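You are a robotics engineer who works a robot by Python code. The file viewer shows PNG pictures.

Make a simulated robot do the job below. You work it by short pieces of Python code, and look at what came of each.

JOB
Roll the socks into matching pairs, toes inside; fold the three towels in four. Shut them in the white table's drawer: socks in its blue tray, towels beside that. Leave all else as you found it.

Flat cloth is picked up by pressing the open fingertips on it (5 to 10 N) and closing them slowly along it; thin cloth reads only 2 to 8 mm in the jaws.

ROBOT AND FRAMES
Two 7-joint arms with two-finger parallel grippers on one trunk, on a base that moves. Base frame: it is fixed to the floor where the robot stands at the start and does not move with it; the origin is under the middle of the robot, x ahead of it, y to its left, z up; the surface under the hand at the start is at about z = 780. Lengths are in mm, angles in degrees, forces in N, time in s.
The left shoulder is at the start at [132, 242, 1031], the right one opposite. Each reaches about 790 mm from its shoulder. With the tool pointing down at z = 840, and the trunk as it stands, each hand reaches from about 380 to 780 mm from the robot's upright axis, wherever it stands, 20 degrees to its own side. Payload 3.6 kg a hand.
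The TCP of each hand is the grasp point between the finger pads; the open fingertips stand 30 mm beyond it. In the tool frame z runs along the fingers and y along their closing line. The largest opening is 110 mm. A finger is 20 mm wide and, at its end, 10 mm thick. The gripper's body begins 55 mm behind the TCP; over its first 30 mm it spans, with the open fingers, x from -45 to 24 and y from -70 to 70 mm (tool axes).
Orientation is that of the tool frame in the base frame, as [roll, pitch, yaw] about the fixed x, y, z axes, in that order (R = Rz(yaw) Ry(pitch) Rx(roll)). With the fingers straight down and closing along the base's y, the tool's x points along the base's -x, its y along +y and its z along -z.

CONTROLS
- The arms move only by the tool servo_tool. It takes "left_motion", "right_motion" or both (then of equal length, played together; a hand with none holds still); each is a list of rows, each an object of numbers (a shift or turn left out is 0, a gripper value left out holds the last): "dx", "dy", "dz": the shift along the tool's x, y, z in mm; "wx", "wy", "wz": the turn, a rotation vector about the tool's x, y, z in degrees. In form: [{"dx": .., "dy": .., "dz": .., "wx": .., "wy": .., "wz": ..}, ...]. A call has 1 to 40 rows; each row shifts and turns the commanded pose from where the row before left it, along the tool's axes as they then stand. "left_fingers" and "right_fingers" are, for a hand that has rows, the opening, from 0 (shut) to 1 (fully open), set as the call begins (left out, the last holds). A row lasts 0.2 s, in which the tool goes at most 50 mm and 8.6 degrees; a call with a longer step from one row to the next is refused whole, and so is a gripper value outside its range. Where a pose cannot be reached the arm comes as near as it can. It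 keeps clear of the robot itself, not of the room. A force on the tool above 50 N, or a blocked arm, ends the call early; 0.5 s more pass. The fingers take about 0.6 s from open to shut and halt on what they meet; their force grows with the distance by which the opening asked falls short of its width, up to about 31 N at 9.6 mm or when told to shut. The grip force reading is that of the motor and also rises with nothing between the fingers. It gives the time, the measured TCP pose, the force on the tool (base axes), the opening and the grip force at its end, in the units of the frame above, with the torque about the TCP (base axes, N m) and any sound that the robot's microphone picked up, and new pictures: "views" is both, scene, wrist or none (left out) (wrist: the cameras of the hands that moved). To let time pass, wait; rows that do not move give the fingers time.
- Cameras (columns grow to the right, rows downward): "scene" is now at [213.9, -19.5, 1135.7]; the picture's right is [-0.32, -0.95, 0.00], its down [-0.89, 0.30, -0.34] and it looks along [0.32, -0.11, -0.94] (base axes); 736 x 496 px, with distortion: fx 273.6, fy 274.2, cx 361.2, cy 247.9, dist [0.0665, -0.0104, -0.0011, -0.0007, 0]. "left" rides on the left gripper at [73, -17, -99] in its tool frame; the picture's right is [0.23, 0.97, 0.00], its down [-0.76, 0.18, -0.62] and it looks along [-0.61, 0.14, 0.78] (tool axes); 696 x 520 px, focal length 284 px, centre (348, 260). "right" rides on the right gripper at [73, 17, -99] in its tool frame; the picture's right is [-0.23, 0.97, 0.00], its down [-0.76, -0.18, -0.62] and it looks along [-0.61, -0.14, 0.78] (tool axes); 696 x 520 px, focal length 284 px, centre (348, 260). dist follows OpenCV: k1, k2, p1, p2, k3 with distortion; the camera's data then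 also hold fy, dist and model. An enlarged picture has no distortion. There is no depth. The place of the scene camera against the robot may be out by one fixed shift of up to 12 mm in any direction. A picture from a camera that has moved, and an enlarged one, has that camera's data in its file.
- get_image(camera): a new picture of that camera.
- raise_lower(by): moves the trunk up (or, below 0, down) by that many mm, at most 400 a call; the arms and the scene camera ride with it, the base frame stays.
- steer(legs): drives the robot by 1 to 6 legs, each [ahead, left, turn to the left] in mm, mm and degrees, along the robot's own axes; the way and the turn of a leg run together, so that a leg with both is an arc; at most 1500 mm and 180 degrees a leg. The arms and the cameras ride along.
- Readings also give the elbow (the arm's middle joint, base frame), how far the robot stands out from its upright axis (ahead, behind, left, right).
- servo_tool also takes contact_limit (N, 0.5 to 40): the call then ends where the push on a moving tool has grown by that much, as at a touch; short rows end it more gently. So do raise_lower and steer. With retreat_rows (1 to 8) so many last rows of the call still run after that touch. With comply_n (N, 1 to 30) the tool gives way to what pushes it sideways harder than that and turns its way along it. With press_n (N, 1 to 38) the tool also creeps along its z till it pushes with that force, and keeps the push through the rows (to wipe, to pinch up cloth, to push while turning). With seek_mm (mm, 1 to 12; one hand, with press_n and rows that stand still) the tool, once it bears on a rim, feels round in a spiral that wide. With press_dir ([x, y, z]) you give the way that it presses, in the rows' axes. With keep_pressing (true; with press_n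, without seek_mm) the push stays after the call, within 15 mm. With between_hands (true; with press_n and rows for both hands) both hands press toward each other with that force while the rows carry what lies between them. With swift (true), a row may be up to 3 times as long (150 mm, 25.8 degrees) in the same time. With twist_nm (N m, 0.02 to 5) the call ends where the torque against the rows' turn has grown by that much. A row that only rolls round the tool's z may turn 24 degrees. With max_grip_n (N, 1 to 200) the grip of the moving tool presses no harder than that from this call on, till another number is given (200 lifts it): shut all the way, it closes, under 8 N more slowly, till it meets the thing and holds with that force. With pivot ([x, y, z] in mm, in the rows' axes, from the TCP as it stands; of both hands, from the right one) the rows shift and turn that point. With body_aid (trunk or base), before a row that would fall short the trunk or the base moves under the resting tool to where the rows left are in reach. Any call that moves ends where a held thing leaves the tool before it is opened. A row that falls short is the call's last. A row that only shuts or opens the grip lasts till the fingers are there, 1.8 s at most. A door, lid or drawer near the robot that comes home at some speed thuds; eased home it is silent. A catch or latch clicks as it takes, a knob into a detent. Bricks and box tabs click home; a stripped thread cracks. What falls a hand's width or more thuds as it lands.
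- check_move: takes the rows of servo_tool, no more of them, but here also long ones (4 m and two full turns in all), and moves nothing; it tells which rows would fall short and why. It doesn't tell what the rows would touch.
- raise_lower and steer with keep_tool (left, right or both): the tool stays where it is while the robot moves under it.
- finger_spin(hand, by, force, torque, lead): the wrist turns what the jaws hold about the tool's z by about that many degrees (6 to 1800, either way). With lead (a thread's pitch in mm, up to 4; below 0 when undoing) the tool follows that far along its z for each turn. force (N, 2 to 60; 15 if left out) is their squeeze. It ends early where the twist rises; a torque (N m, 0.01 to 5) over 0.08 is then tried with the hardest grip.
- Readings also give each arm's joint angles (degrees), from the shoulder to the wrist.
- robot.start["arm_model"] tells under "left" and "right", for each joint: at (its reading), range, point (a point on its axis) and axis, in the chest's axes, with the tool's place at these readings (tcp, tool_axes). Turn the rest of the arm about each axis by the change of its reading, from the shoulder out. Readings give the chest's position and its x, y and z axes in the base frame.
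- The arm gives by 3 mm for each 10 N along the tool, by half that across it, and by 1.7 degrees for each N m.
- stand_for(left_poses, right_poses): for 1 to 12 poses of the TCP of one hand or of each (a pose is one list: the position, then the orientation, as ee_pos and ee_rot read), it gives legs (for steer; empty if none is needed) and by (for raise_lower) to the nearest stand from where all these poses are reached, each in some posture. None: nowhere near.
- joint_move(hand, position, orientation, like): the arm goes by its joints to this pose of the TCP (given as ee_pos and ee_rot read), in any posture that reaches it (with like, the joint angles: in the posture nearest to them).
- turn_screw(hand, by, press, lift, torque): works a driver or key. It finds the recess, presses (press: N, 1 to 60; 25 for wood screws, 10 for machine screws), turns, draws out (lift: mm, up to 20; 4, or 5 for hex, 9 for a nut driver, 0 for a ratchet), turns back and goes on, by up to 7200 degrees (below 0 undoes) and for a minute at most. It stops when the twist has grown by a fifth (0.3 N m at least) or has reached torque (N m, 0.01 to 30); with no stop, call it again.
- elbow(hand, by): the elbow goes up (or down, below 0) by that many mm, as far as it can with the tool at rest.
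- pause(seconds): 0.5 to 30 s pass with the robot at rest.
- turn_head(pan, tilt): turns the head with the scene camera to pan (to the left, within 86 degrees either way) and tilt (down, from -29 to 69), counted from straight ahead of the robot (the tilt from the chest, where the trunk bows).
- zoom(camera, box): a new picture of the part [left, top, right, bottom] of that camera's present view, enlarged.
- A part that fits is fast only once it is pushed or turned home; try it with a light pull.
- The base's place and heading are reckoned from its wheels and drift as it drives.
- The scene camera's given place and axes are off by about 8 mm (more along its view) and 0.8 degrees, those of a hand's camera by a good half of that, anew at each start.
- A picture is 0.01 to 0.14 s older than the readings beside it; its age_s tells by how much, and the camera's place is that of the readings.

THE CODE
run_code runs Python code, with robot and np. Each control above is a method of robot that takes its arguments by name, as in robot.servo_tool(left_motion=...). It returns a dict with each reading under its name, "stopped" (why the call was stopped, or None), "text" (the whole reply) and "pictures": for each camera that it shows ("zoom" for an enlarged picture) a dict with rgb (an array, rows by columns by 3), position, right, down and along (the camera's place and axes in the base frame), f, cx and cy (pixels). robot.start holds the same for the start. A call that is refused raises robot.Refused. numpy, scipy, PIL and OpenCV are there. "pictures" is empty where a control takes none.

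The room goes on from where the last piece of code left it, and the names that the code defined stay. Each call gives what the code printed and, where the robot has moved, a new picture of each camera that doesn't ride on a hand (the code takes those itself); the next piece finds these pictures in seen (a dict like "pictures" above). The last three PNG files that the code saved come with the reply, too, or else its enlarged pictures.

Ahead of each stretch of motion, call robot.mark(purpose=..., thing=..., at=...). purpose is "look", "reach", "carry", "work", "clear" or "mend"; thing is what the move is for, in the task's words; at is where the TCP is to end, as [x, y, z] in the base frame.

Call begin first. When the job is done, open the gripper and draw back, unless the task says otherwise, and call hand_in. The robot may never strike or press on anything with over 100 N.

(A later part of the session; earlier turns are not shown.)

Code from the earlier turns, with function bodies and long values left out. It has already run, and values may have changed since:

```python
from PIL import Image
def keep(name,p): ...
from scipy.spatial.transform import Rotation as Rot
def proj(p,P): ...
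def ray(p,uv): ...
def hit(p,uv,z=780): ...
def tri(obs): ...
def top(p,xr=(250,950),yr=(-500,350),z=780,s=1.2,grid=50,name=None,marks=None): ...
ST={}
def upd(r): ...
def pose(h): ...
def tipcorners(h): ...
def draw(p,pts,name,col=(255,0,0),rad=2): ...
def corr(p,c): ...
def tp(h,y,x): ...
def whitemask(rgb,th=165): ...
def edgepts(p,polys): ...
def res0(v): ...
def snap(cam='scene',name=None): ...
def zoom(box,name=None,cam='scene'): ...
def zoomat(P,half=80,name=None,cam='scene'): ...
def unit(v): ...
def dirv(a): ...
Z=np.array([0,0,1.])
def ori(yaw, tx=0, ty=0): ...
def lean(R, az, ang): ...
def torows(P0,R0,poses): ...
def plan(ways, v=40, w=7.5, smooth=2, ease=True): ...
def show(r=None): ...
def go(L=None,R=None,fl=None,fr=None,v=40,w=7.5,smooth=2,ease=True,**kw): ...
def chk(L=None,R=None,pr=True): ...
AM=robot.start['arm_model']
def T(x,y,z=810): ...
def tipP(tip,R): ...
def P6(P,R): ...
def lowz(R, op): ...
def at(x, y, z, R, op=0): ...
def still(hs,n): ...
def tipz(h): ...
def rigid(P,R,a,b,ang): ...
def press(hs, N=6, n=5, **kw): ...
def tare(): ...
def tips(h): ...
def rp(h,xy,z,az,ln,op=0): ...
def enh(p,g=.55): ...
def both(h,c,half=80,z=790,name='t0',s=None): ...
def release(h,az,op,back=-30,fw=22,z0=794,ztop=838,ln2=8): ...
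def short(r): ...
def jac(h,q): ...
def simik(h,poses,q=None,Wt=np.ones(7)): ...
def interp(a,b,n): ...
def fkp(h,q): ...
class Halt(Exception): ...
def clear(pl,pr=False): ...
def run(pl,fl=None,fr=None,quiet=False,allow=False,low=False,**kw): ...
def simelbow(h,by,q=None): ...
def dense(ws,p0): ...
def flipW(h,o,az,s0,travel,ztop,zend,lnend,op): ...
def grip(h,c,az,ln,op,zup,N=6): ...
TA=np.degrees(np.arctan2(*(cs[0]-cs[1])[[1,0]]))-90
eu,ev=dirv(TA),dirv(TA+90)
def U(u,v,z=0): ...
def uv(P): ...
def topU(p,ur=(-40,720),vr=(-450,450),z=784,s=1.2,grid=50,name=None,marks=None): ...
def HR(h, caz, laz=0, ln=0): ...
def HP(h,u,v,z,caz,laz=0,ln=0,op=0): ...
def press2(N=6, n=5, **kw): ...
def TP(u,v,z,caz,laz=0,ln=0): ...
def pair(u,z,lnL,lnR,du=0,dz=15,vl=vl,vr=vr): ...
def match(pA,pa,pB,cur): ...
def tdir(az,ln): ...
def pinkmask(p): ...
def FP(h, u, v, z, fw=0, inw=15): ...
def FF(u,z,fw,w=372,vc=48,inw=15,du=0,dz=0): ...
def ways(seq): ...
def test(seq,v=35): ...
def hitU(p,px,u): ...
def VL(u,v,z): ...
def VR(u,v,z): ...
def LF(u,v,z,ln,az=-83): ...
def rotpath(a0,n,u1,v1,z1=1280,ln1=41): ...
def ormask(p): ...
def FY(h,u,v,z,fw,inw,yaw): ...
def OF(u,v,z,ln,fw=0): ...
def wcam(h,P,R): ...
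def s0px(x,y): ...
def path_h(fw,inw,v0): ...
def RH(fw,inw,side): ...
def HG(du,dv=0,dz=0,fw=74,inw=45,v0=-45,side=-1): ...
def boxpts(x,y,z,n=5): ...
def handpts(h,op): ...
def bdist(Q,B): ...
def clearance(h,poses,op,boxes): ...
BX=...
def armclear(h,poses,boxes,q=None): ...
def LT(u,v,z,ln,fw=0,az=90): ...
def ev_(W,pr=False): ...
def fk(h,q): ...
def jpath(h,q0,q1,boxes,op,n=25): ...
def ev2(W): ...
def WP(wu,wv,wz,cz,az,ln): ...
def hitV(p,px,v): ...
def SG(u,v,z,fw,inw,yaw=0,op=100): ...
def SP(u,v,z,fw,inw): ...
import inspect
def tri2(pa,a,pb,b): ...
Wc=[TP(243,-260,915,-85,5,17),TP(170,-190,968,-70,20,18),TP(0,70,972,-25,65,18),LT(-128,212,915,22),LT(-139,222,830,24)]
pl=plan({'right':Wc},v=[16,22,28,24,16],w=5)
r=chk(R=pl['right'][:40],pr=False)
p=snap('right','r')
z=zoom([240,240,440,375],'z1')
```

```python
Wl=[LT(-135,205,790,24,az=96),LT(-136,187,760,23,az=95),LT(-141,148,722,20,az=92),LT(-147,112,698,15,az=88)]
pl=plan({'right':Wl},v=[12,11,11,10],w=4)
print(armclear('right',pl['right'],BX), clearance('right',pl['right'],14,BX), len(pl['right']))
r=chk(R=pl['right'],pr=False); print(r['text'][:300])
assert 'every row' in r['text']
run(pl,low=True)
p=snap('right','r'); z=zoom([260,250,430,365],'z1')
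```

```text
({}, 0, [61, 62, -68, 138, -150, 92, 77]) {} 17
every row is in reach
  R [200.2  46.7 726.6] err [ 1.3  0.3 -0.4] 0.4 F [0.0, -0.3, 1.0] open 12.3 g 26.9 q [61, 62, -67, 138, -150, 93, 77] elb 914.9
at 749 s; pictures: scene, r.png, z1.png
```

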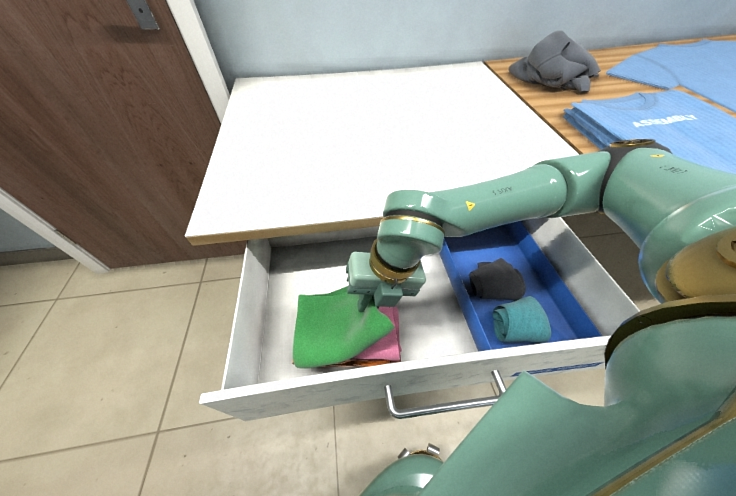

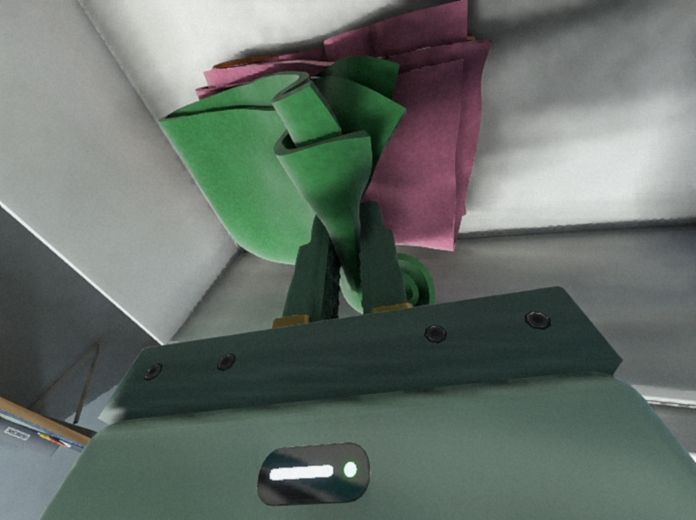

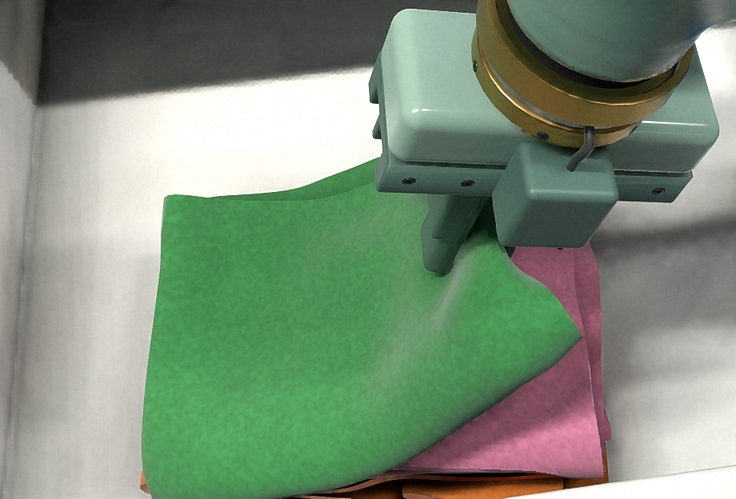

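```python
z2=zoom([250,30,450,180],None,'right')
a=(255*(z2['rgb']/255.)**0.6).astype(np.uint8); Image.fromarray(a).save('z2.png')
topU(z,ur=(-250,-30),vr=(20,280),z=655,s=2.8,grid=20,name='t2')
topU(p,ur=(-250,-30),vr=(20,280),z=650,s=2.8,grid=20,name='t1')
```

```text
at 749 s; pictures: z2.png, t2.png, t1.png
```

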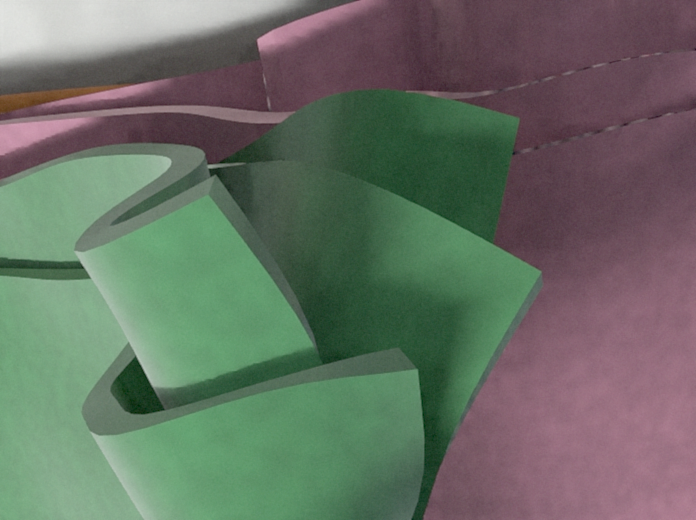

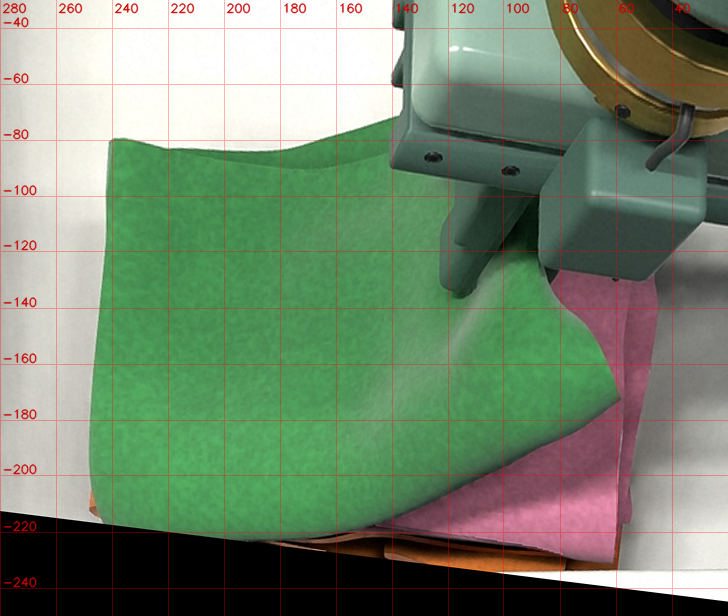

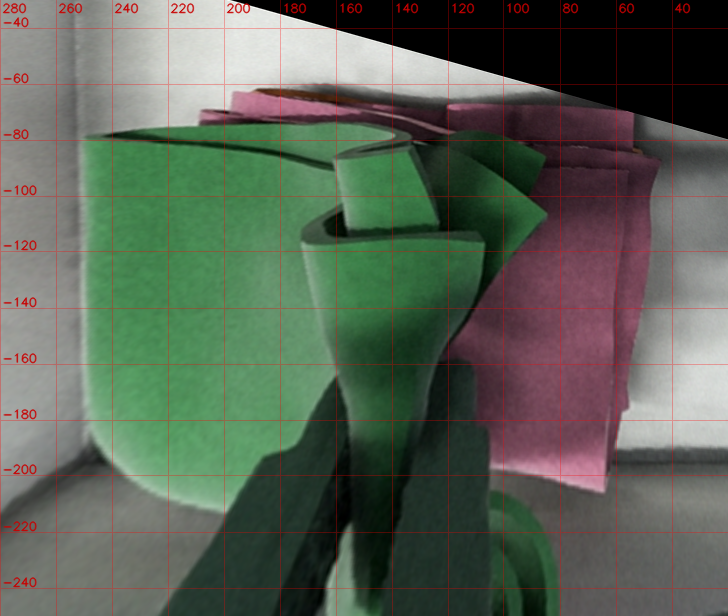

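```python
go(R=[LT(-149,102,678,13,az=87),LT(-150,99,663,11,az=86)],v=8,w=3,low=True)
p=snap('right','r'); z=zoom([260,255,430,370],'z1')
z2=zoom([230,20,470,200],None,'right')
a=(255*(z2['rgb']/255.)**0.6).astype(np.uint8); Image.fromarray(a).save('z2.png')
```

```text
R [194.5  36.3 692.3] err [ 0.4  0.2 -0.1] 0.1 F [0.0, -0.6, 1.4] open 12.2 g 26.7 q [58, 60, -70, 135, -155, 93, 78] elb 901.9
at 751 s; pictures: scene, r.png, z1.png, z2.png
```

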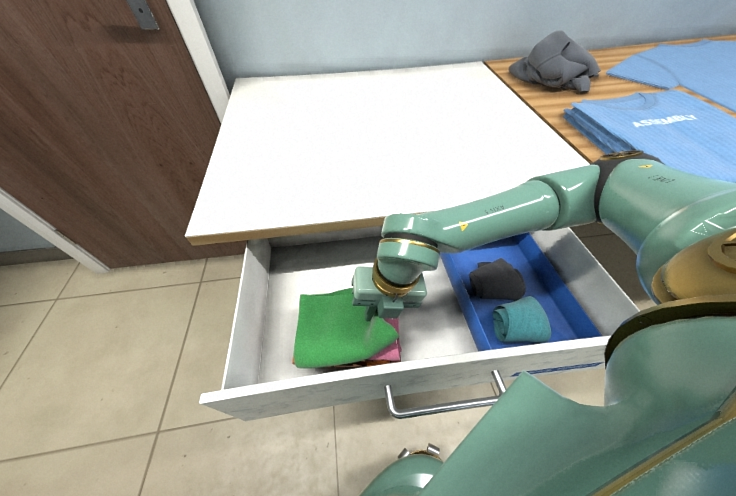

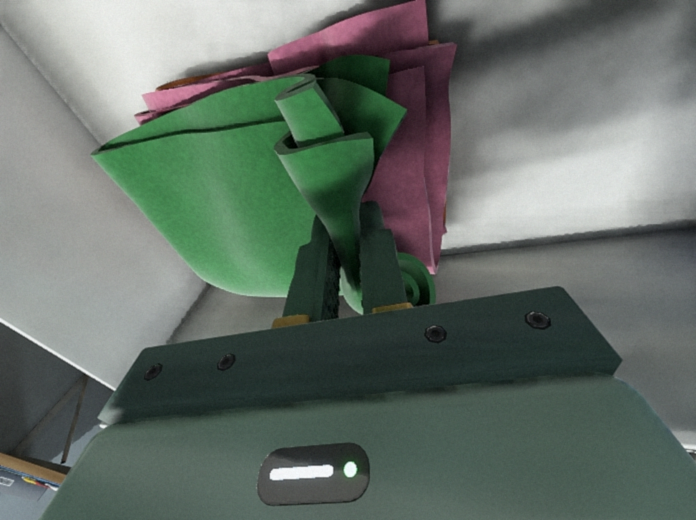

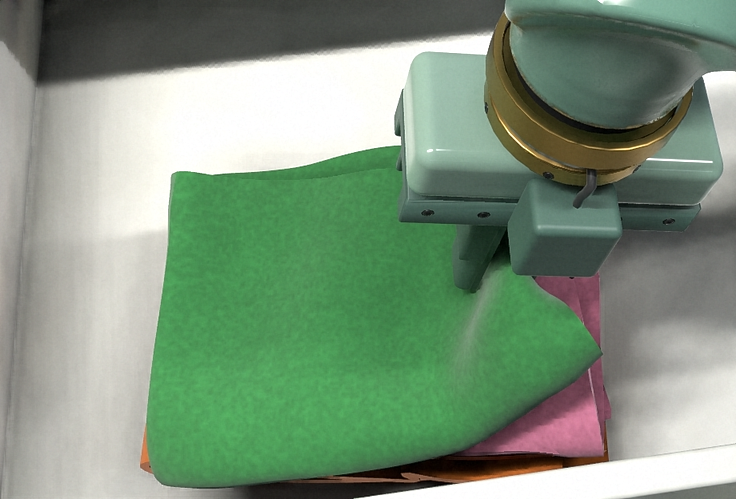

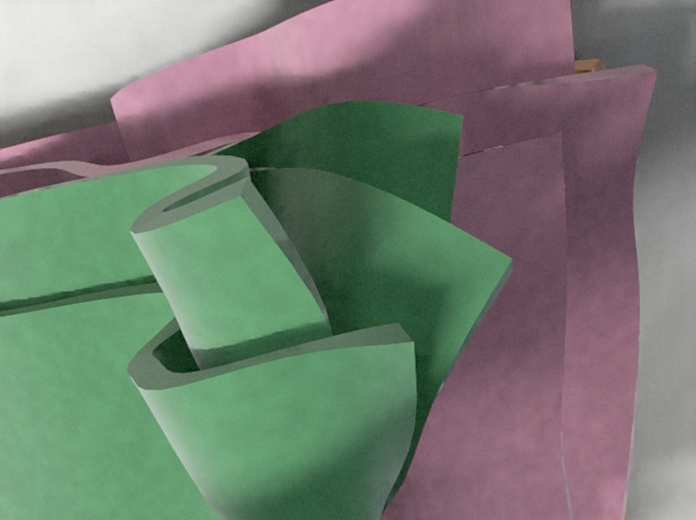

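```python
Wr=[LT(-151,84,664,11,az=86),LT(-152,60,667,11,az=86),LT(-152,42,680,11,az=86),LT(-135,25,725,10,az=86)]
pl=plan({'right':Wr},v=[6,8,10,14],w=4)
print(armclear('right',pl['right'],BX), clearance('right',pl['right'],45,BX), len(pl['right']))
r=chk(R=pl['right'],pr=False); print(r['text'][:300])
assert 'every row' in r['text']
robot.mark(purpose='clear',thing='green towel',at=[float(x) for x in Wr[-1][0]])
run(pl,None,45,low=True)
p=snap('right','r'); z=zoom([260,255,430,370],'z1')
z2=zoom([80,30,400,270],None,'right')
a=(255*(z2['rgb']/255.)**0.6).astype(np.uint8); Image.fromarray(a).save('z2.png')
```

```text
({}, 1, [60, 81, -63, 144, -138, 88, 72]) {} 13
every row is in reach
  R [198.2 -39.4 754. ] err [ 1.2 -0.6 -0.5] 0.3 F [0.2, -0.6, 1.2] open 45.1 g 0.1 q [58, 81, -62, 144, -138, 87, 72] elb 984.1
at 754 s; pictures: scene, r.png, z1.png, z2.png
```

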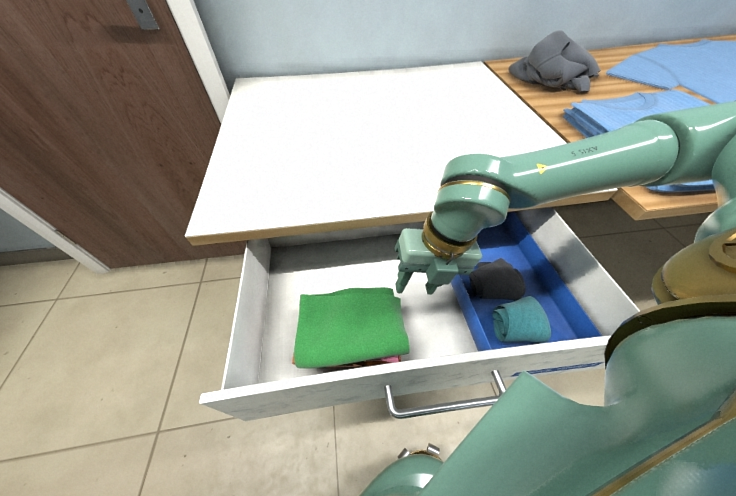

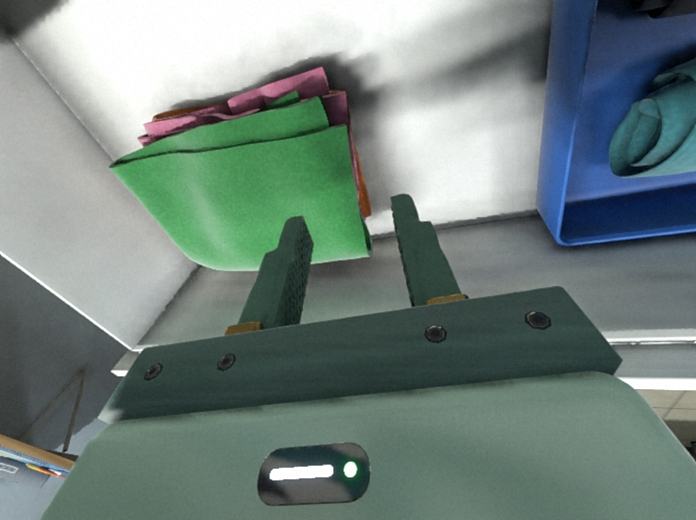

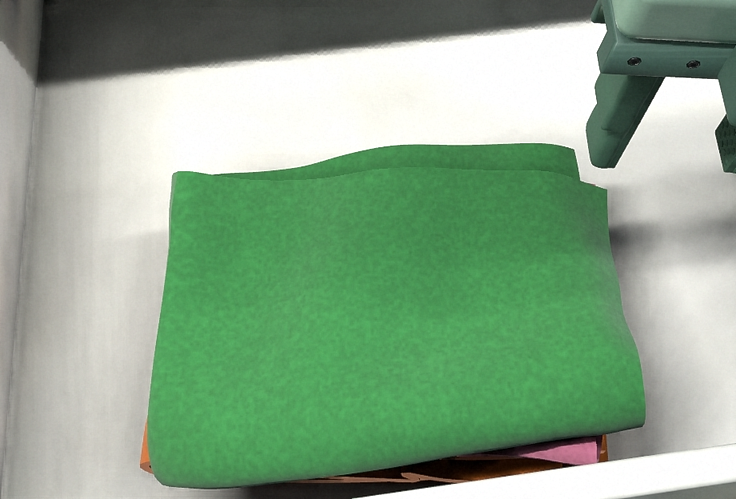

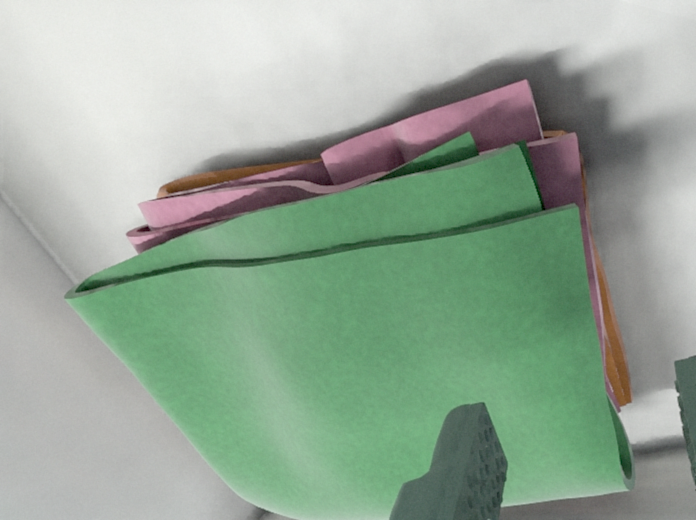

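```python
def T2(a,b): 
    X,e=tri([(z,a),(z2,b)]); return uv(X).round(),e
print('L1',T2((607,189),(577,206)))
print('L2',T2((575,149),(527,142)))
print('far-left',T2((174,172),(66,296)))
print('near-right',T2((645,427),(632,490)))
for zz in (635,645): print('L4',uv(hit(z2,(470,132),zz)).round())
z3=zoom([250,60,390,165],None,'right')
a=(255*(z3['rgb']/255.)**0.6).astype(np.uint8); Image.fromarray(a).save('z3.png')
z4=zoom([300,150,420,275],None,'right')
a=(255*(z4['rgb']/255.)**0.6).astype(np.uint8); Image.fromarray(a).save('z4.png')
```

```text
L1 (array([-105.,   34.,  641.]), [array([-5.1, -2.4]), array([7.9, 2.4])])
L2 (array([-83.,  44., 642.]), [array([-2.6, -1.5]), array([4.7, 1.7])])
far-left (array([-80., 236., 657.]), [array([-0.8, -1.3]), array([2.3, 0.7])])
near-right (array([-219.,   44.,  648.]), [array([-8.2, -2.5]), array([7.9, 2. ])])
L4 [-75.  65. 635.]
L4 [-74.  61. 645.]
at 754 s; pictures: z3.png, z4.png
```

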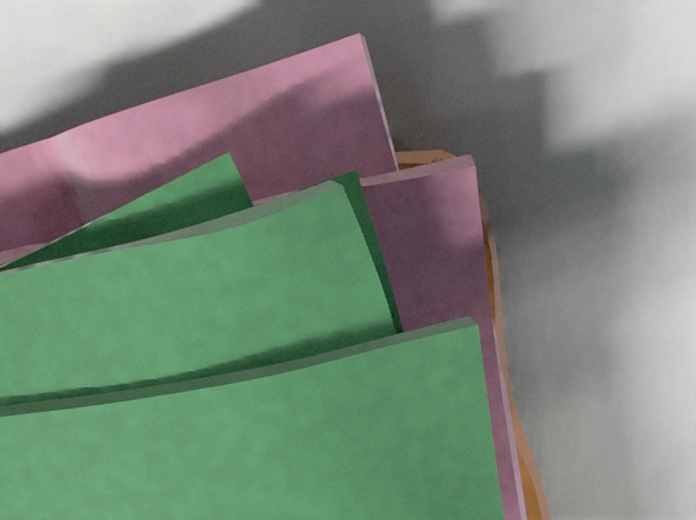

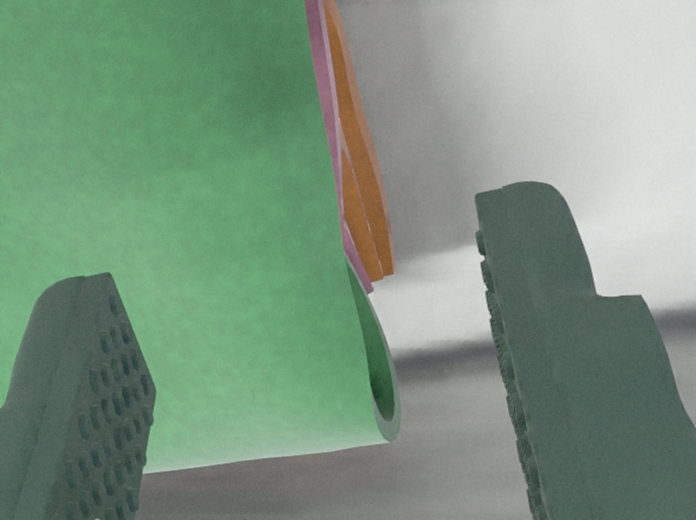

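```python
P_,RR_,pts_,J_=jac('left',np.array(ST['left_joint angles'],float)); print(np.round(uv(np.array(pts_))), uv(P_).round(), uv(ST['chest position']).round())
def PU(u,v,z,ln,az): return TP(u,v,z,az,az,ln)
for v0,az0,ln0,v1,az1,ln1 in [(130,-10,30,130,-12,68),(150,-20,35,150,-15,68),(100,-20,30,100,-18,68),(60,-25,30,60,-22,68)]:
    Wl=[PU(-345,380,860,18,15),PU(-320,v0+60,770,ln0-5,az0+5),PU(-305,v0,705,ln0,az0)]
    Wq=[PU(-289,v0,700,ln0,az0),PU(-120,(v0+v1)/2,700,(ln0+ln1)/2+3,(az0+az1)/2),PU(0,v1,700,ln1,az1),PU(42,v1,700,ln1,az1)]
    r=chk(L=Wl+Wq,pr=False); print(v0,r['text'][:400])
    pl=plan({'left':Wl+Wq}); print(armclear('left',pl['left'],{k:BX[k] for k in('top','wood')}), clearance('left',pl['left'],0,{k:BX[k] for k in('top',)}), clearance('left',plan({'left':Wl})['left'],0,BX))
```

```text
[[-567.  286. 1033.]
 [-602.  344. 1033.]
 [-619.  436. 1041.]
 [-632.  653. 1073.]
 [-547.  625. 1109.]
 [-394.  514. 1162.]
 [-385.  520. 1108.]] [-361.  535.  976.] [-493.  127. 1038.]
130 left hand would fall short: row 1, 2, 3, 4, 5, 6, 7 (row 1: joint 4 at its end (1 is at the shoulder); short by 100.0 mm and 9.0 degrees; another posture of the arm reaches the last pose; with body_aid the robot looks for a place from which the rows are in reach)
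({}, 29, [103, -23, -129, 64, -164, 38, 95]) {('fing', 'top'): (24, 21), ('body', 'top'): (9, 21)} {('fing', 'dfront'): (16, 12)}
150 left hand would fall short: row 1, 2, 3, 4, 5, 6, 7 (row 1: joint 4 at its end (1 is at the shoulder); short by 100.0 mm and 9.0 degrees; another posture of the arm reaches the last pose; with body_aid the robot looks for a place from which the rows are in reach)
({}, 35, [97, -19, -121, 61, -164, 35, 80]) {('fing', 'top'): (24, 20), ('body', 'top'): (4, 20)} {('fing', 'dfront'): (15, 12)}
100 left hand would fall short: row 1, 2, 3, 4, 5, 6, 7 (row 1: joint 4 at its end (1 is at the shoulder); short by 100.0 mm and 9.0 degrees; another posture of the arm reaches the last pose; with body_aid the robot looks for a place from which the rows are in reach)
({}, 332, [42, -23, -45, 56, -153, 19, -33]) {('fing', 'top'): (24, 21), ('body', 'top'): (1, 21)} {('fing', 'dfront'): (14, 13)}
60 left hand would fall short: row 1, 2, 3, 4, 5, 6, 7 (row 1: joint 4 at its end (1 is at the shoulder); short by 100.0 mm and 9.0 degrees; another posture of the arm reaches the last pose; with body_aid the robot looks for a place from which the rows are in reach)
({}, 371, [64, -21, -87, 55, -2, -33, -109]) {('fing', 'top'): (23, 22), ('body', 'top'): (0, 22)} {('fing', 'dfront'): (14, 14)}
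at 754 s; pictures: scene
```

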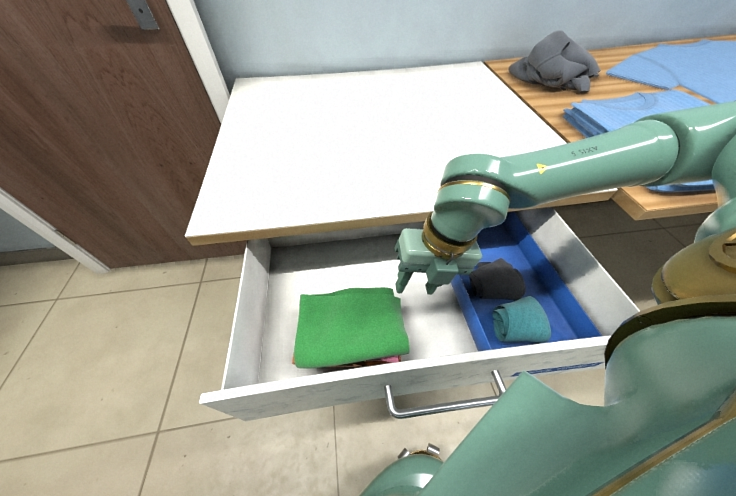

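```python
def trial(v0,z0,ln0,az0,v1,z1,ln1,az1):
    Wl=[PU(-325,430,860,4,20),PU(-322,280,775,11,5),PU(-312,v0+25,z0+15,ln0-3,az0),PU(-300,v0,z0,ln0,az0)]
    Wq=[PU(-289,v0,z0,ln0,az0),PU(-200,v0,z0-2,ln0+18,az0),PU(-100,(v0+v1)/2,(z0+z1)/2,ln1-10,(az0+az1)/2),PU(0,v1,z1,ln1,az1),PU(42,v1,z1,ln1,az1)]
    pl=plan({'left':Wl+Wq},v=40,w=7.5)
    r=chk(L=pl['left'][:40],pr=False); print(len(pl['left']),r['text'][:400])
    print('  ',armclear('left',pl['left'],{k:BX[k] for k in('top','wood')}), clearance('left',pl['left'],0,{k:BX[k] for k in('top',)}), clearance('left',plan({'left':Wl})['left'],0,BX))
    return Wl,Wq,pl
for a in [(140,690,24,-5,140,680,70,-10),(170,690,24,-5,170,675,68,-8),(200,690,22,-5,200,675,66,-8)]:
    Wl,Wq,pl=trial(*a)
    o=simik('left',pl['left']); print([np.round(x[0]).astype(int).tolist() for x in o[::4]])
```

```text
22 left hand would fall short: row 10, 11, 12, 13, 14, 17, 18, 19, 20, 21 (row 10: the arm would meet the robot's body; short by 34.0 mm and 4.0 degrees; another posture of the arm reaches the last pose; with body_aid the robot looks for a place from which the rows are in reach)
   ({}, 24, [98, -23, -128, 59, -164, 38, 91]) {('body', 'top'): (27, 21)} {('fing', 'dfront'): (11, 12)}
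[[120, 67, -77, 133, -123, 124, 22], [107, 44, -82, 139, -129, 116, 42], [99, 16, -97, 141, -153, 114, 60], [104, -13, -118, 125, -162, 95, 85], [117, -23, -130, 105, -164, 70, 104], [100, -23, -129, 64, -164, 42, 91]]
21 left hand would fall short: row 10, 11, 12, 13, 16, 17, 18, 19, 20 (row 10: the arm would meet the robot's body; short by 40.0 mm and 5.0 degrees; another posture of the arm reaches the last pose; with body_aid the robot looks for a place from which the rows are in reach)
   ({}, 24, [103, -23, -136, 62, -164, 38, 102]) {} {('fing', 'dfront'): (11, 12)}
[[120, 67, -77, 133, -123, 124, 23], [107, 44, -82, 140, -129, 116, 43], [98, 16, -98, 141, -155, 113, 61], [115, -16, -127, 126, -163, 83, 101], [117, -23, -134, 99, -164, 65, 105], [103, -23, -136, 62, -164, 38, 102]]
21 left hand would fall short: row 10, 11, 12, 16, 17, 18, 19, 20 (row 10: the arm would meet the robot's body; short by 25.0 mm and 4.0 degrees; another posture of the arm reaches the last pose; with body_aid the robot looks for a place from which the rows are in reach)
   ({}, 16, [105, -23, -139, 63, -164, 38, 105]) {('body', 'top'): (27, 20)} {('fing', 'dfront'): (11, 11)}
[[120, 67, -77, 133, -123, 124, 22], [107, 45, -82, 139, -129, 116, 42], [98, 18, -97, 142, -153, 112, 59], [119, -13, -130, 128, -162, 76, 104], [118, -18, -135, 100, -164, 62, 104], [105, -23, -139, 63, -164, 38, 105]]
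at 754 s; pictures: scene
```

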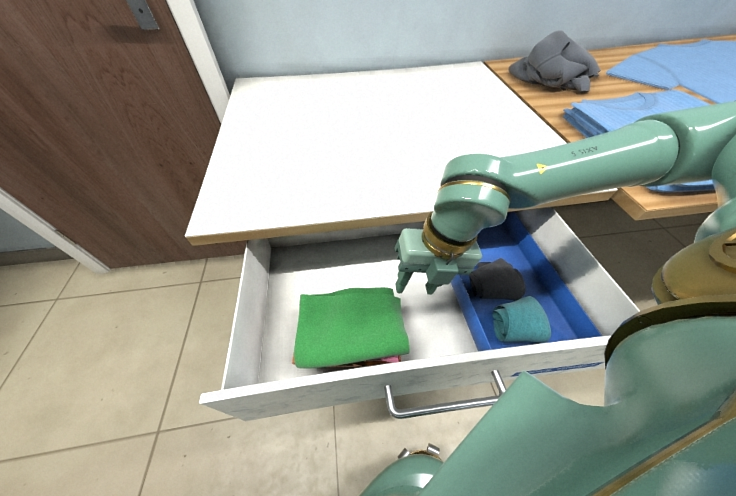

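```python
print(AM['left']['range'])
def PV(u,v,z,ln,az,ro): return TP(u,v,z,az+ro,az,ln)
res=[]
for v0 in (220,260,300):
  for ro in (0,45,90):
    for az0 in (-25,-5):
      for ln0,z0 in ((22,690),(35,670)):
        ln1=66; az1=-8; z1=z0-10 if ro==0 else z0-20
        Wl=[PV(-325,450,860,4,20,ro*.35),PV(-325,v0+70,775,ln0*.5,az0/2,ro*.7),PV(-305,v0,z0,ln0,az0,ro)]
        Wq=[PV(-200,v0,z0,ln0+14,az0,ro),PV(-100,v0,(z0+z1)/2,ln1-12,(az0+az1)/2,ro),PV(0,v0,z1,ln1,az1,ro),PV(42,v0,z1,ln1,az1,ro)]
        pl=plan({'left':Wl+Wq},v=45,w=8)
        ac=armclear('left',pl['left'],{k:BX[k] for k in('top',)})
        if ac[1]>2: continue
        r=chk(L=pl['left'][:40],pr=False)
        print(v0,ro,az0,ln0,r['text'][:110],ac,clearance('left',pl['left'],0,{k:BX[k] for k in('top',)}))
```

```text
[[-66.0, 170.0], [-23.0, 147.0], [-147.0, 147.0], [2.0, 144.0], [-164.0, 164.0], [-164.0, 164.0], [-172.0, 172.0]]
at 754 s; pictures: none, as the robot has not moved
```

```python
for v0,ro,az0,ln0,z0 in [(260,0,-5,22,690),(260,90,-5,22,690),(260,-45,-5,22,690),(260,-90,-5,22,690)]:
    ln1=66; az1=-8; z1=z0-20
    Wl=[PV(-315,450,860,2,20,ro*.35),PV(-318,v0+70,775,ln0*.4,az0/2,ro*.7),PV(-305,v0,z0,ln0,az0,ro)]
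    Wq=[PV(-200,v0,z0,ln0+14,az0,ro),PV(-100,v0,(z0+z1)/2,ln1-12,(az0+az1)/2,ro),PV(0,v0,z1,ln1,az1,ro),PV(42,v0,z1,ln1,az1,ro)]
    pl=plan({'left':Wl+Wq},v=45,w=8)
    o=simik('left',pl['left']); print(ro,[(np.round(x[0]).astype(int).tolist(),round(x[2])) for x in o[::3]+o[-1:]])
    r=chk(L=pl['left'][:40],pr=False); print(r['text'][:300])
```

```text
0 [([120, 66, -78, 133, -123, 124, 22], 0), ([108, 49, -82, 134, -126, 116, 32], 0), ([99, 32, -93, 141, -144, 108, 41], 0), ([120, 1, -133, 136, -163, 73, 98], 0), ([108, 8, -123, 115, -164, 66, 78], 11), ([31, 29, -43, 105, -164, 84, -8], 271), ([30, -23, -16, 74, -159, 36, -56], 20)]
left hand would fall short: row 11, 12, 13, 14, 15, 16, 17 (row 11: joint 5 at its end (1 is at the shoulder); short by 24.0 mm and 4.0 degrees; another posture of the arm reaches the last pose; with body_aid the robot looks for a place from which the rows are in reach)
90 [([120, 66, -77, 133, -124, 125, 27], 0), ([104, 48, -78, 134, -129, 120, 66], 0), ([92, 33, -85, 141, -150, 117, 97], 0), ([104, 17, -117, 140, -163, 91, 155], 0), ([102, 13, -116, 122, -164, 77, 157], 8), ([99, 7, -116, 96, -164, 50, 160], 17), ([38, 3, -34, 77, -155, 50, 57], 136), ([38, 3, -34, 77, -155, 50, 57], 136)]
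left hand would fall short: row 12, 13, 14, 15, 16, 17, 18 (row 12: joint 5, 7 at its end (1 is at the shoulder); short by 37.0 mm and 7.0 degrees; another posture of the arm reaches the last pose; with body_aid the robot looks for a place from which the rows are in reach)
-45 [([121, 67, -78, 133, -123, 124, 20], 0), ([112, 52, -83, 132, -123, 117, 16], 0), ([106, 41, -89, 139, -132, 109, 14], 0), ([100, 27, -102, 142, -152, 102, 15], 0), ([130, -11, -142, 132, -164, 60, 73], 14), ([116, -3, -132, 107, -164, 57, 51], 13), ([44, -2, -48, 74, -164, 29, -54], 11), ([48, -4, -50, 67, -164, 27, -51], 10)]
left hand would fall short: row 13, 14, 15, 16, 17, 18, 19 (row 13: joint 5 at its end (1 is at the shoulder); short by 16.0 mm and 3.0 degrees; another posture of the arm reaches the last pose; with body_aid the robot looks for a place from which the rows are in reach)
-90 [([121, 67, -77, 132, -123, 124, 18], 0), ([116, 58, -81, 133, -122, 118, 8], 0), ([112, 49, -86, 134, -124, 112, -2], 0), ([108, 41, -91, 139, -130, 106, -9], 0), ([106, 31, -99, 141, -140, 100, -17], 0), ([102, 18, -115, 140, -163, 95, -18], 0), ([122, -1, -139, 127, -164, 62, 13], 40), ([96, 10, -113, 97, -164, 51, -24], 17), ([87, -2, -107, 64, -164, 29, -26], 16), ([87, -2, -107, 64, -164, 29, -26], 16)]
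left hand would fall short: row 19, 20, 21, 22, 23, 24 (row 19: joint 5 at its end (1 is at the shoulder); short by 43.0 mm and 7.0 degrees; another posture of the arm reaches the last pose; with body_aid the robot looks for a place from which the rows are in reach)
at 754 s; pictures: scene
```

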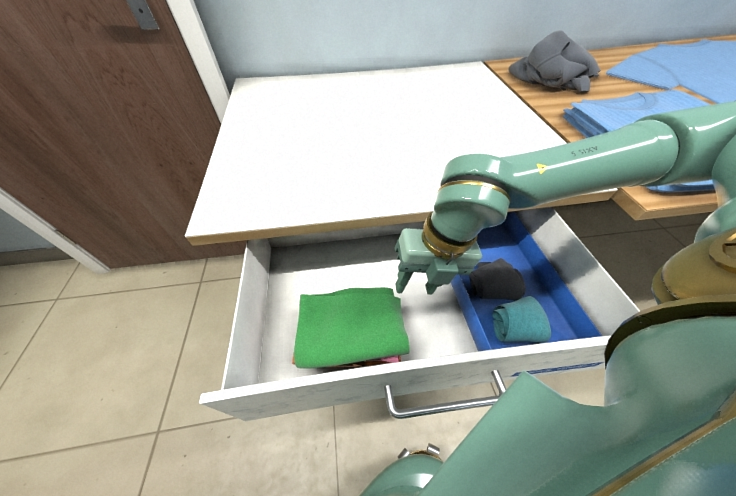

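```python
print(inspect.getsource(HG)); M=np.array([eu,ev,Z]); print((M@RH.as_matrix()).round(2)); print(AM['right']['range'])
print(ST['robot x, y, heading'], uv([*ST['robot x, y, heading'][:2],0]))
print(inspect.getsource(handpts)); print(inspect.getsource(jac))
zh=zoom([370,355,520,430],'z1')
for px in [(95,290),(660,235)]: print(uv(hit(zh,px,663)))
```

```text
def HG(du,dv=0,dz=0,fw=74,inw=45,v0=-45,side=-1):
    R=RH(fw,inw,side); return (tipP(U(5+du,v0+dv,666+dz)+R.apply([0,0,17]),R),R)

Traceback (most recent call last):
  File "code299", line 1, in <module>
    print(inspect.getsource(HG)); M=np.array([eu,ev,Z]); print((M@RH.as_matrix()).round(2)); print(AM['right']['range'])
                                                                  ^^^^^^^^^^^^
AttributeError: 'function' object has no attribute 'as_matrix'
at 754 s; pictures: none, as the robot has not moved
```

```python
M=np.array([eu,ev,Z]); print((M@HG(0)[1].as_matrix()).round(2)); print(AM['right']['range'])
print(ST['robot x, y, heading'], uv([*ST['robot x, y, heading'][:2],0]))
zh=zoom([370,350,520,451],'z1')
topU(zh,ur=(-380,-230),vr=(-130,130),z=663,s=2.8,grid=20,name='t1')
```

```text
[[ 0.68 -0.28  0.68]
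 [-0.71 -0.    0.71]
 [-0.19 -0.96 -0.19]]
[[-66.0, 170.0], [-23.0, 147.0], [-147.0, 147.0], [2.0, 144.0], [-164.0, 164.0], [-164.0, 164.0], [-172.0, 172.0]]
[-240.2, 87.6, 21.6] [-587.27133746   73.82254995    0.        ]
at 754 s; pictures: z1.png, t1.png
```

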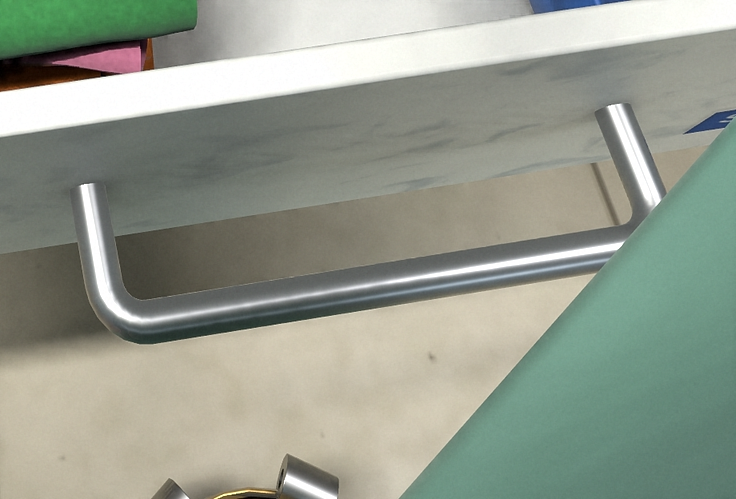

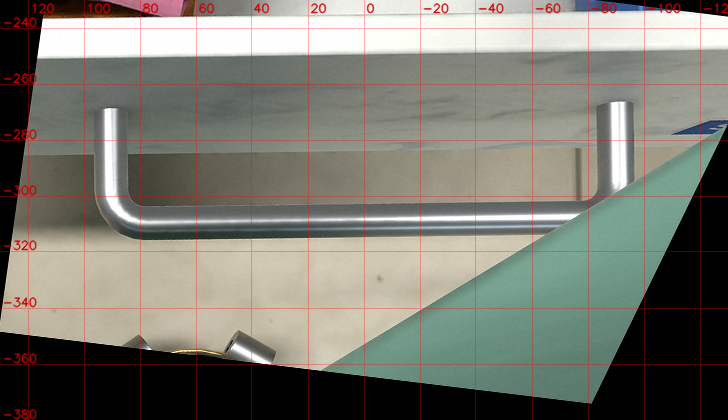

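```python
def HT(u,v,z,fw,inw):
    R=RH(fw,inw,-1); return (tipP(U(u,v,z),R),R)
def tr(W,v=45,w=8,pr=True):
    pl=plan({'right':W},v=v,w=w)
    o=simik('right',pl['right'])
    if pr: print(len(o),[(np.round(x[0]).astype(int).tolist(),round(x[2])) for x in o[::3]+o[-1:]])
    L=pl['right']; k=max(1,int(np.ceil(len(L)/40)))
    r=chk(R=L[k-1::k],pr=False); print(r['text'][:400])
    return pl,o
for fw,inw in [(74,45),(55,35),(45,20)]:
    W=[TP(-85,10,785,-8,85,8),TP(-100,-170,840,-40,80,8),HT(-220,-330,830,10,12),HT(-340,-270,770,fw*.6,inw*.7),HT(-360,-110,685,fw,inw),HG(-315,fw=fw,inw=inw),HG(-150,fw=fw,inw=inw),HG(0,fw=fw,inw=inw)]
    print(fw,inw); pl,o=tr(W)
```

```text
74 45
32 [([61, 82, -60, 143, -134, 90, 70], 0), ([66, 104, -55, 140, -111, 84, 66], 0), ([73, 131, -68, 137, -93, 75, 59], 0), ([132, 147, -89, 135, -135, 134, 38], 0), ([126, 147, -86, 123, -134, 136, 44], 55), ([130, 147, -89, 120, -129, 138, 27], 139), ([131, 147, -106, 120, -116, 129, 11], 177), ([-62, -18, 35, 111, 164, -87, 172], 0), ([-51, -17, 26, 119, 145, -65, 172], 0), ([-40, 9, 21, 119, 144, -36, 172], 0), ([-24, 32, 15, 108, 152, -22, 172], 0), ([-21, 35, 14, 105, 154, -22, 172], 0)]
right hand would fall short: row 10, 11, 12, 13, 14, 15, 16, 17, 18, 19, 20, 21, 22, 23, 32 (row 10: joint 2 at its end (1 is at the shoulder); short by 7.0 mm and 2.0 degrees; another posture of the arm reaches the last pose; with body_aid the robot looks for a place from which the rows are in reach)
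55 35
30 [([61, 82, -59, 143, -134, 90, 70], 0), ([66, 104, -55, 140, -111, 84, 66], 0), ([73, 132, -68, 137, -93, 75, 59], 0), ([138, 146, -89, 134, -145, 146, 31], 4), ([132, 147, -85, 124, -145, 148, 34], 65), ([-37, 147, -107, 130, 47, -93, 44], 475), ([12, 75, -137, 128, -53, -131, 105], 0), ([26, 63, -132, 131, -45, -124, 89], 0), ([54, 77, -136, 134, -46, -94, 84], 0), ([74, 88, -129, 126, -49, -59, 81], 0), ([79, 87, -124, 117, -51, -46, 82], 0)]
right hand would fall short: row 10, 11, 12, 13, 14, 15, 16, 17, 18, 19, 20, 21 (row 10: joint 2 at its end (1 is at the shoulder); short by 9.0 mm and 2.0 degrees; another posture of the arm reaches the last pose; with body_aid the robot looks for a place from which the rows are in reach)
45 20
30 [([61, 82, -60, 143, -134, 90, 70], 0), ([66, 104, -55, 140, -111, 84, 66], 0), ([73, 131, -68, 137, -93, 75, 59], 0), ([138, 146, -89, 134, -144, 145, 31], 4), ([131, 147, -85, 125, -145, 148, 36], 63), ([133, 147, -91, 139, -150, 154, 38], 151), ([10, 115, -129, 144, -100, -136, 101], 239), ([-4, 66, -97, 141, -39, -113, 73], 0), ([17, 79, -90, 144, -24, -92, 68], 4), ([33, 88, -79, 135, -11, -63, 57], 0), ([38, 87, -74, 126, -4, -50, 47], 0)]
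right hand would fall short: row 10, 11, 12, 13, 14, 15, 16, 17, 18, 19, 20, 21 (row 10: joint 2 at its end (1 is at the shoulder); short by 9.0 mm and 2.0 degrees; another posture of the arm reaches the last pose; with body_aid the robot looks for a place from which the rows are in reach)
at 754 s; pictures: scene
```

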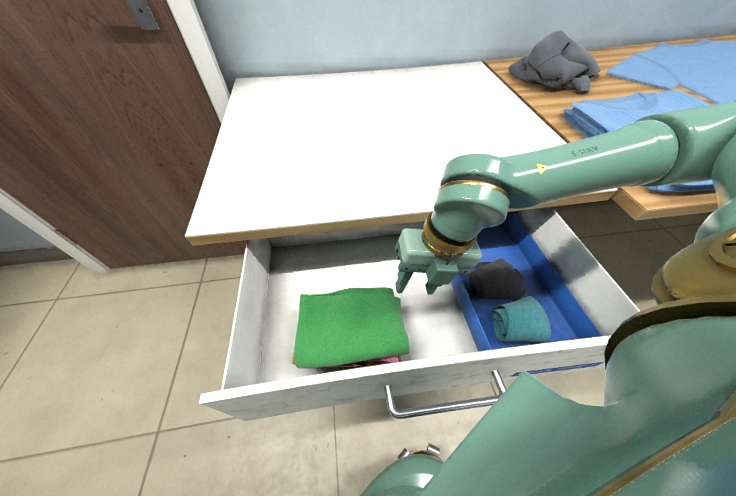

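```python
bx,by,bh=ST['robot x, y, heading']
def X_for(ub,vb,hb):
    Pn=U(ub,vb,0)[:2]; Rd=Rot.from_euler('z',bh-(hb+TA),degrees=True)
    def f(PR):
        P,R=PR; d=Rd.apply([P[0]-Pn[0],P[1]-Pn[1],P[2]]); return (d+np.array([bx,by,0]),Rd*R)
    return f
A=TP(-85,5,800,-12,85,8)
out=[]
for ub in (-587,-650,-720):
  for hb in (-10,0,10):
    for vb in (74,):
      f=X_for(ub,vb,hb)
      for fw,inw in [(74,45),(60,45),(55,30)]:
        W=[A]+[f(x) for x in [HT(-345,-150,800,fw*.45,inw*.6),HT(-362,-105,700,fw*.9,inw),HT(-345,-75,674,fw,inw),HG(-315,fw=fw,inw=inw),HG(-150,fw=fw,inw=inw),HG(0,fw=fw,inw=inw)]]
        pl=plan({'right':W},v=45,w=8); o=simik('right',pl['right']); e=max(x[2] for x in o)
        if e<3:
            r=chk(R=pl['right'][:40],pr=False); print(ub,hb,vb,fw,inw,len(o),r['text'][:90],np.round(o[-1][0]).astype(int).tolist())
        else: print(ub,hb,vb,fw,inw,'err',round(e),[i for i,x in enumerate(o) if x[2]>3][:1],len(o),np.round([x for x in o if x[2]>3][0][0]).astype(int).tolist())
```

```text
-587 -10 74 74 45 err 87 [3] 23 [66, 91, -54, 144, -115, 83, 79]
-587 -10 74 60 45 err 84 [3] 22 [66, 90, -54, 144, -115, 85, 80]
-587 -10 74 55 30 err 105 [3] 21 [67, 87, -54, 144, -118, 89, 82]
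-587 0 74 74 45 err 90 [3] 24 [66, 94, -55, 144, -114, 81, 78]
-587 0 74 60 45 err 90 [3] 23 [66, 93, -54, 144, -114, 83, 79]
-587 0 74 55 30 err 111 [3] 22 [67, 92, -54, 144, -117, 87, 81]
-587 10 74 74 45 err 84 [3] 25 [66, 96, -55, 144, -114, 81, 78]
-587 10 74 60 45 err 169 [3] 24 [66, 96, -55, 144, -114, 82, 78]
-587 10 74 55 30 err 139 [3] 23 [67, 94, -55, 144, -116, 85, 80]
-650 -10 74 74 45 err 61 [3] 23 [66, 87, -53, 143, -118, 85, 80]
-650 -10 74 60 45 err 54 [4] 22 [65, 86, -54, 144, -115, 80, 90]
-650 -10 74 55 30 err 70 [3] 21 [67, 84, -53, 144, -122, 92, 83]
-650 0 74 74 45 err 75 [3] 24 [66, 92, -54, 143, -116, 83, 79]
-650 0 74 60 45 err 70 [3] 23 [66, 91, -53, 143, -116, 85, 79]
-650 0 74 55 30 err 108 [3] 22 [67, 89, -54, 144, -119, 89, 81]
-650 10 74 74 45 err 75 [3] 25 [66, 95, -54, 144, -115, 82, 78]
-650 10 74 60 45 err 73 [3] 24 [66, 94, -54, 143, -115, 83, 78]
-650 10 74 55 30 err 95 [3] 23 [66, 93, -54, 144, -118, 86, 80]
-720 -10 74 74 45 err 24 [5] 23 [62, 81, -53, 144, -121, 73, 101]
-720 -10 74 60 45 err 15 [6] 22 [61, 74, -52, 144, -125, 73, 113]
-720 -10 74 55 30 err 121 [5] 21 [67, 71, -53, 144, -131, 90, 107]
-720 0 74 74 45 err 44 [4] 24 [64, 92, -54, 144, -115, 75, 88]
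-720 0 74 60 45 err 36 [5] 23 [64, 92, -55, 144, -113, 70, 97]
-720 0 74 55 30 err 210 [4] 22 [66, 87, -53, 144, -121, 85, 92]
-720 10 74 74 45 err 54 [4] 25 [65, 98, -56, 144, -112, 71, 86]
-720 10 74 60 45 err 48 [4] 24 [65, 97, -56, 144, -112, 74, 86]
-720 10 74 55 30 err 92 [4] 23 [66, 95, -55, 144, -117, 80, 89]
at 754 s; pictures: none, as the robot has not moved
```

```python
lo_,hi_=np.array(AM['right']['range']).T
qA=simik('right',plan({'right':[A]})['right'])[-1][0]; print(qA.round())
rng=np.random.default_rng(0); cands=[]
for ub,vb,hb in [(-680,74,0),(-740,74,0),(-700,74,-12),(-700,150,0),(-760,120,0)]:
  f=X_for(ub,vb,hb)
  for fw,inw in [(74,45),(60,45),(50,30)]:
    pre=f(HT(-345,-75,674,fw,inw)); seq=[f(HG(d,fw=fw,inw=inw)) for d in np.linspace(-315,0,9)]
    best=None
    for s in range(8):
        q0=np.clip(qA+rng.normal(0,25,7)*(s>0),lo_,hi_)
        o=simik('right',[pre]*6+seq,q0)
        if max(x[2] for x in o[5:])>2: continue
        Q=np.array([x[0] for x in o[5:]]); marg=np.minimum(Q-lo_,hi_-Q).min()
        d=np.abs(Q[0]-qA).max()
        if marg>4 and (best is None or d<best[0]): best=(d,marg,Q)
    if best: print(ub,vb,hb,fw,inw,round(best[0]),round(best[1]),best[2][0].round().astype(int).tolist(),best[2][-1].round().astype(int).tolist()); cands.append((ub,vb,hb,fw,inw,best))
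    else: print(ub,vb,hb,fw,inw,None)
```

```text
[  69.   85.  -53.  138. -124.  100.   64.]
-680 74 0 74 45 134 18 [0, 67, -57, 126, -103, -34, 66] [73, 34, -94, 67, -119, -26, 121]
-680 74 0 60 45 99 12 [-24, 55, -21, 132, -130, 1, 82] [50, 26, -42, 70, -90, 31, 40]
-680 74 0 50 30 None
-740 74 0 74 45 89 22 [-20, 23, -3, 122, -90, 36, 3] [55, 7, -14, 42, -90, 48, -9]
-740 74 0 60 45 84 16 [-15, 46, -16, 128, -111, 18, 57] [58, 13, -29, 46, -94, 45, 20]
-740 74 0 50 30 144 5 [17, 64, -58, 139, -8, -44, 4] [87, 26, -104, 61, 67, -6, -46]
-700 74 -12 74 45 79 21 [-7, 38, -27, 121, -84, 21, 10] [61, -2, -31, 32, -77, 45, -15]
-700 74 -12 60 45 77 17 [-8, 31, -19, 127, -122, 41, 45] [61, -3, -25, 37, -106, 49, 15]
-700 74 -12 50 30 146 7 [21, 53, -61, 137, 8, -45, -19] [80, 11, -90, 55, 80, -16, -70]
-700 150 0 74 45 95 24 [-26, 12, 19, 120, -92, 65, -12] [44, 11, -1, 56, -104, 60, -5]
-700 150 0 60 45 124 9 [-20, 78, -28, 126, -119, -24, 98] [84, 37, -110, 60, -137, -31, 163]
-700 150 0 50 30 104 5 [-35, 34, 8, 139, -136, 36, 70] [45, 20, -18, 74, -138, 53, 62]
-760 120 0 74 45 83 17 [-14, 7, 16, 118, -106, 67, -2] [66, 5, 8, 19, -105, 62, -26]
-760 120 0 60 45 83 21 [-14, 16, 12, 123, -115, 63, 25] [65, 7, -3, 28, -114, 60, 3]
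-760 120 0 50 30 130 9 [-1, 66, -32, 135, 4, -30, -13] [80, 27, -86, 52, 115, -17, -103]
at 754 s; pictures: none, as the robot has not moved
```

```python
def Xinv(ub,vb,hb):
    Pn=U(ub,vb,0)[:2]; Rd=Rot.from_euler('z',(hb+TA)-bh,degrees=True)
    def f(PR):
        P,R=PR; d=Rd.apply([P[0]-bx,P[1]-by,P[2]]); return (d+np.array([Pn[0],Pn[1],0]),Rd*R)
    return f
for c in cands:
    ub,vb,hb,fw,inw,best=c
    if (ub,vb,fw) not in [(-740,74,74),(-740,74,60),(-760,120,60),(-760,120,74),(-700,150,74)]: continue
    g=Xinv(ub,vb,hb); q1=best[2][0]; PP=[]
    for t in np.linspace(0,1,13):
        P,RR,pts,J=jac('right',qA*(1-t)+q1*t); PP.append((P,Rot.from_matrix(RR)))
    Wd=[g(x) for x in PP]
    print(ub,vb,hb,fw,inw,[uv(P+R.apply([0,0,30])).round().astype(int).tolist() for P,R in Wd[::2]],clearance('right',Wd[:-1],45,BX))
    f=X_for(ub,vb,hb)
    r=chk(R=[A]+PP[1:]+[f(HG(d,fw=fw,inw=inw)) for d in np.linspace(-315,0,9)],pr=False); print('   ',r['text'][:200])
```

```text
-740 74 0 74 45 [[-344, -243, 800], [-344, -162, 769], [-352, -87, 754], [-355, -32, 751], [-347, -9, 748], [-336, -23, 725], [-345, -75, 674]] {('fing', 'handle'): (14, 11), ('cam', 'dfront'): (-7, 8)}
    every row is in reach
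-740 74 0 60 45 [[-344, -243, 800], [-334, -185, 765], [-333, -129, 739], [-336, -82, 722], [-337, -54, 710], [-338, -51, 696], [-345, -75, 674]] {('fing', 'handle'): (20, 10), ('cam', 'dfront'): (-1, 8)}
    every row is in reach
-700 150 0 74 45 [[-304, -167, 800], [-304, -84, 778], [-311, -13, 770], [-313, 31, 772], [-306, 35, 765], [-307, -3, 732], [-345, -75, 674]] {('fing', 'dfront'): (14, 10), ('fing', 'handle'): (3, 11), ('body', 'dfront'): (18, 7), ('body', 'handle'): (14, 10), ('wrist', 'dfront'): (19, 8), ('cam', 'dfront'): (-10, 10)}
    every row is in reach
-760 120 0 74 45 [[-364, -197, 800], [-350, -115, 783], [-344, -42, 778], [-337, 4, 780], [-323, 14, 773], [-317, -15, 739], [-345, -75, 674]] {('fing', 'dfront'): (26, 10), ('fing', 'handle'): (8, 11), ('cam', 'dfront'): (-9, 9)}
    every row is in reach
-760 120 0 60 45 [[-364, -197, 800], [-350, -124, 780], [-345, -57, 769], [-339, -13, 765], [-329, 1, 756], [-324, -21, 727], [-345, -75, 674]] {('fing', 'dfront'): (23, 10), ('fing', 'handle'): (15, 11), ('cam', 'dfront'): (0, 9)}
    every row is in reach
at 754 s; pictures: scene
```

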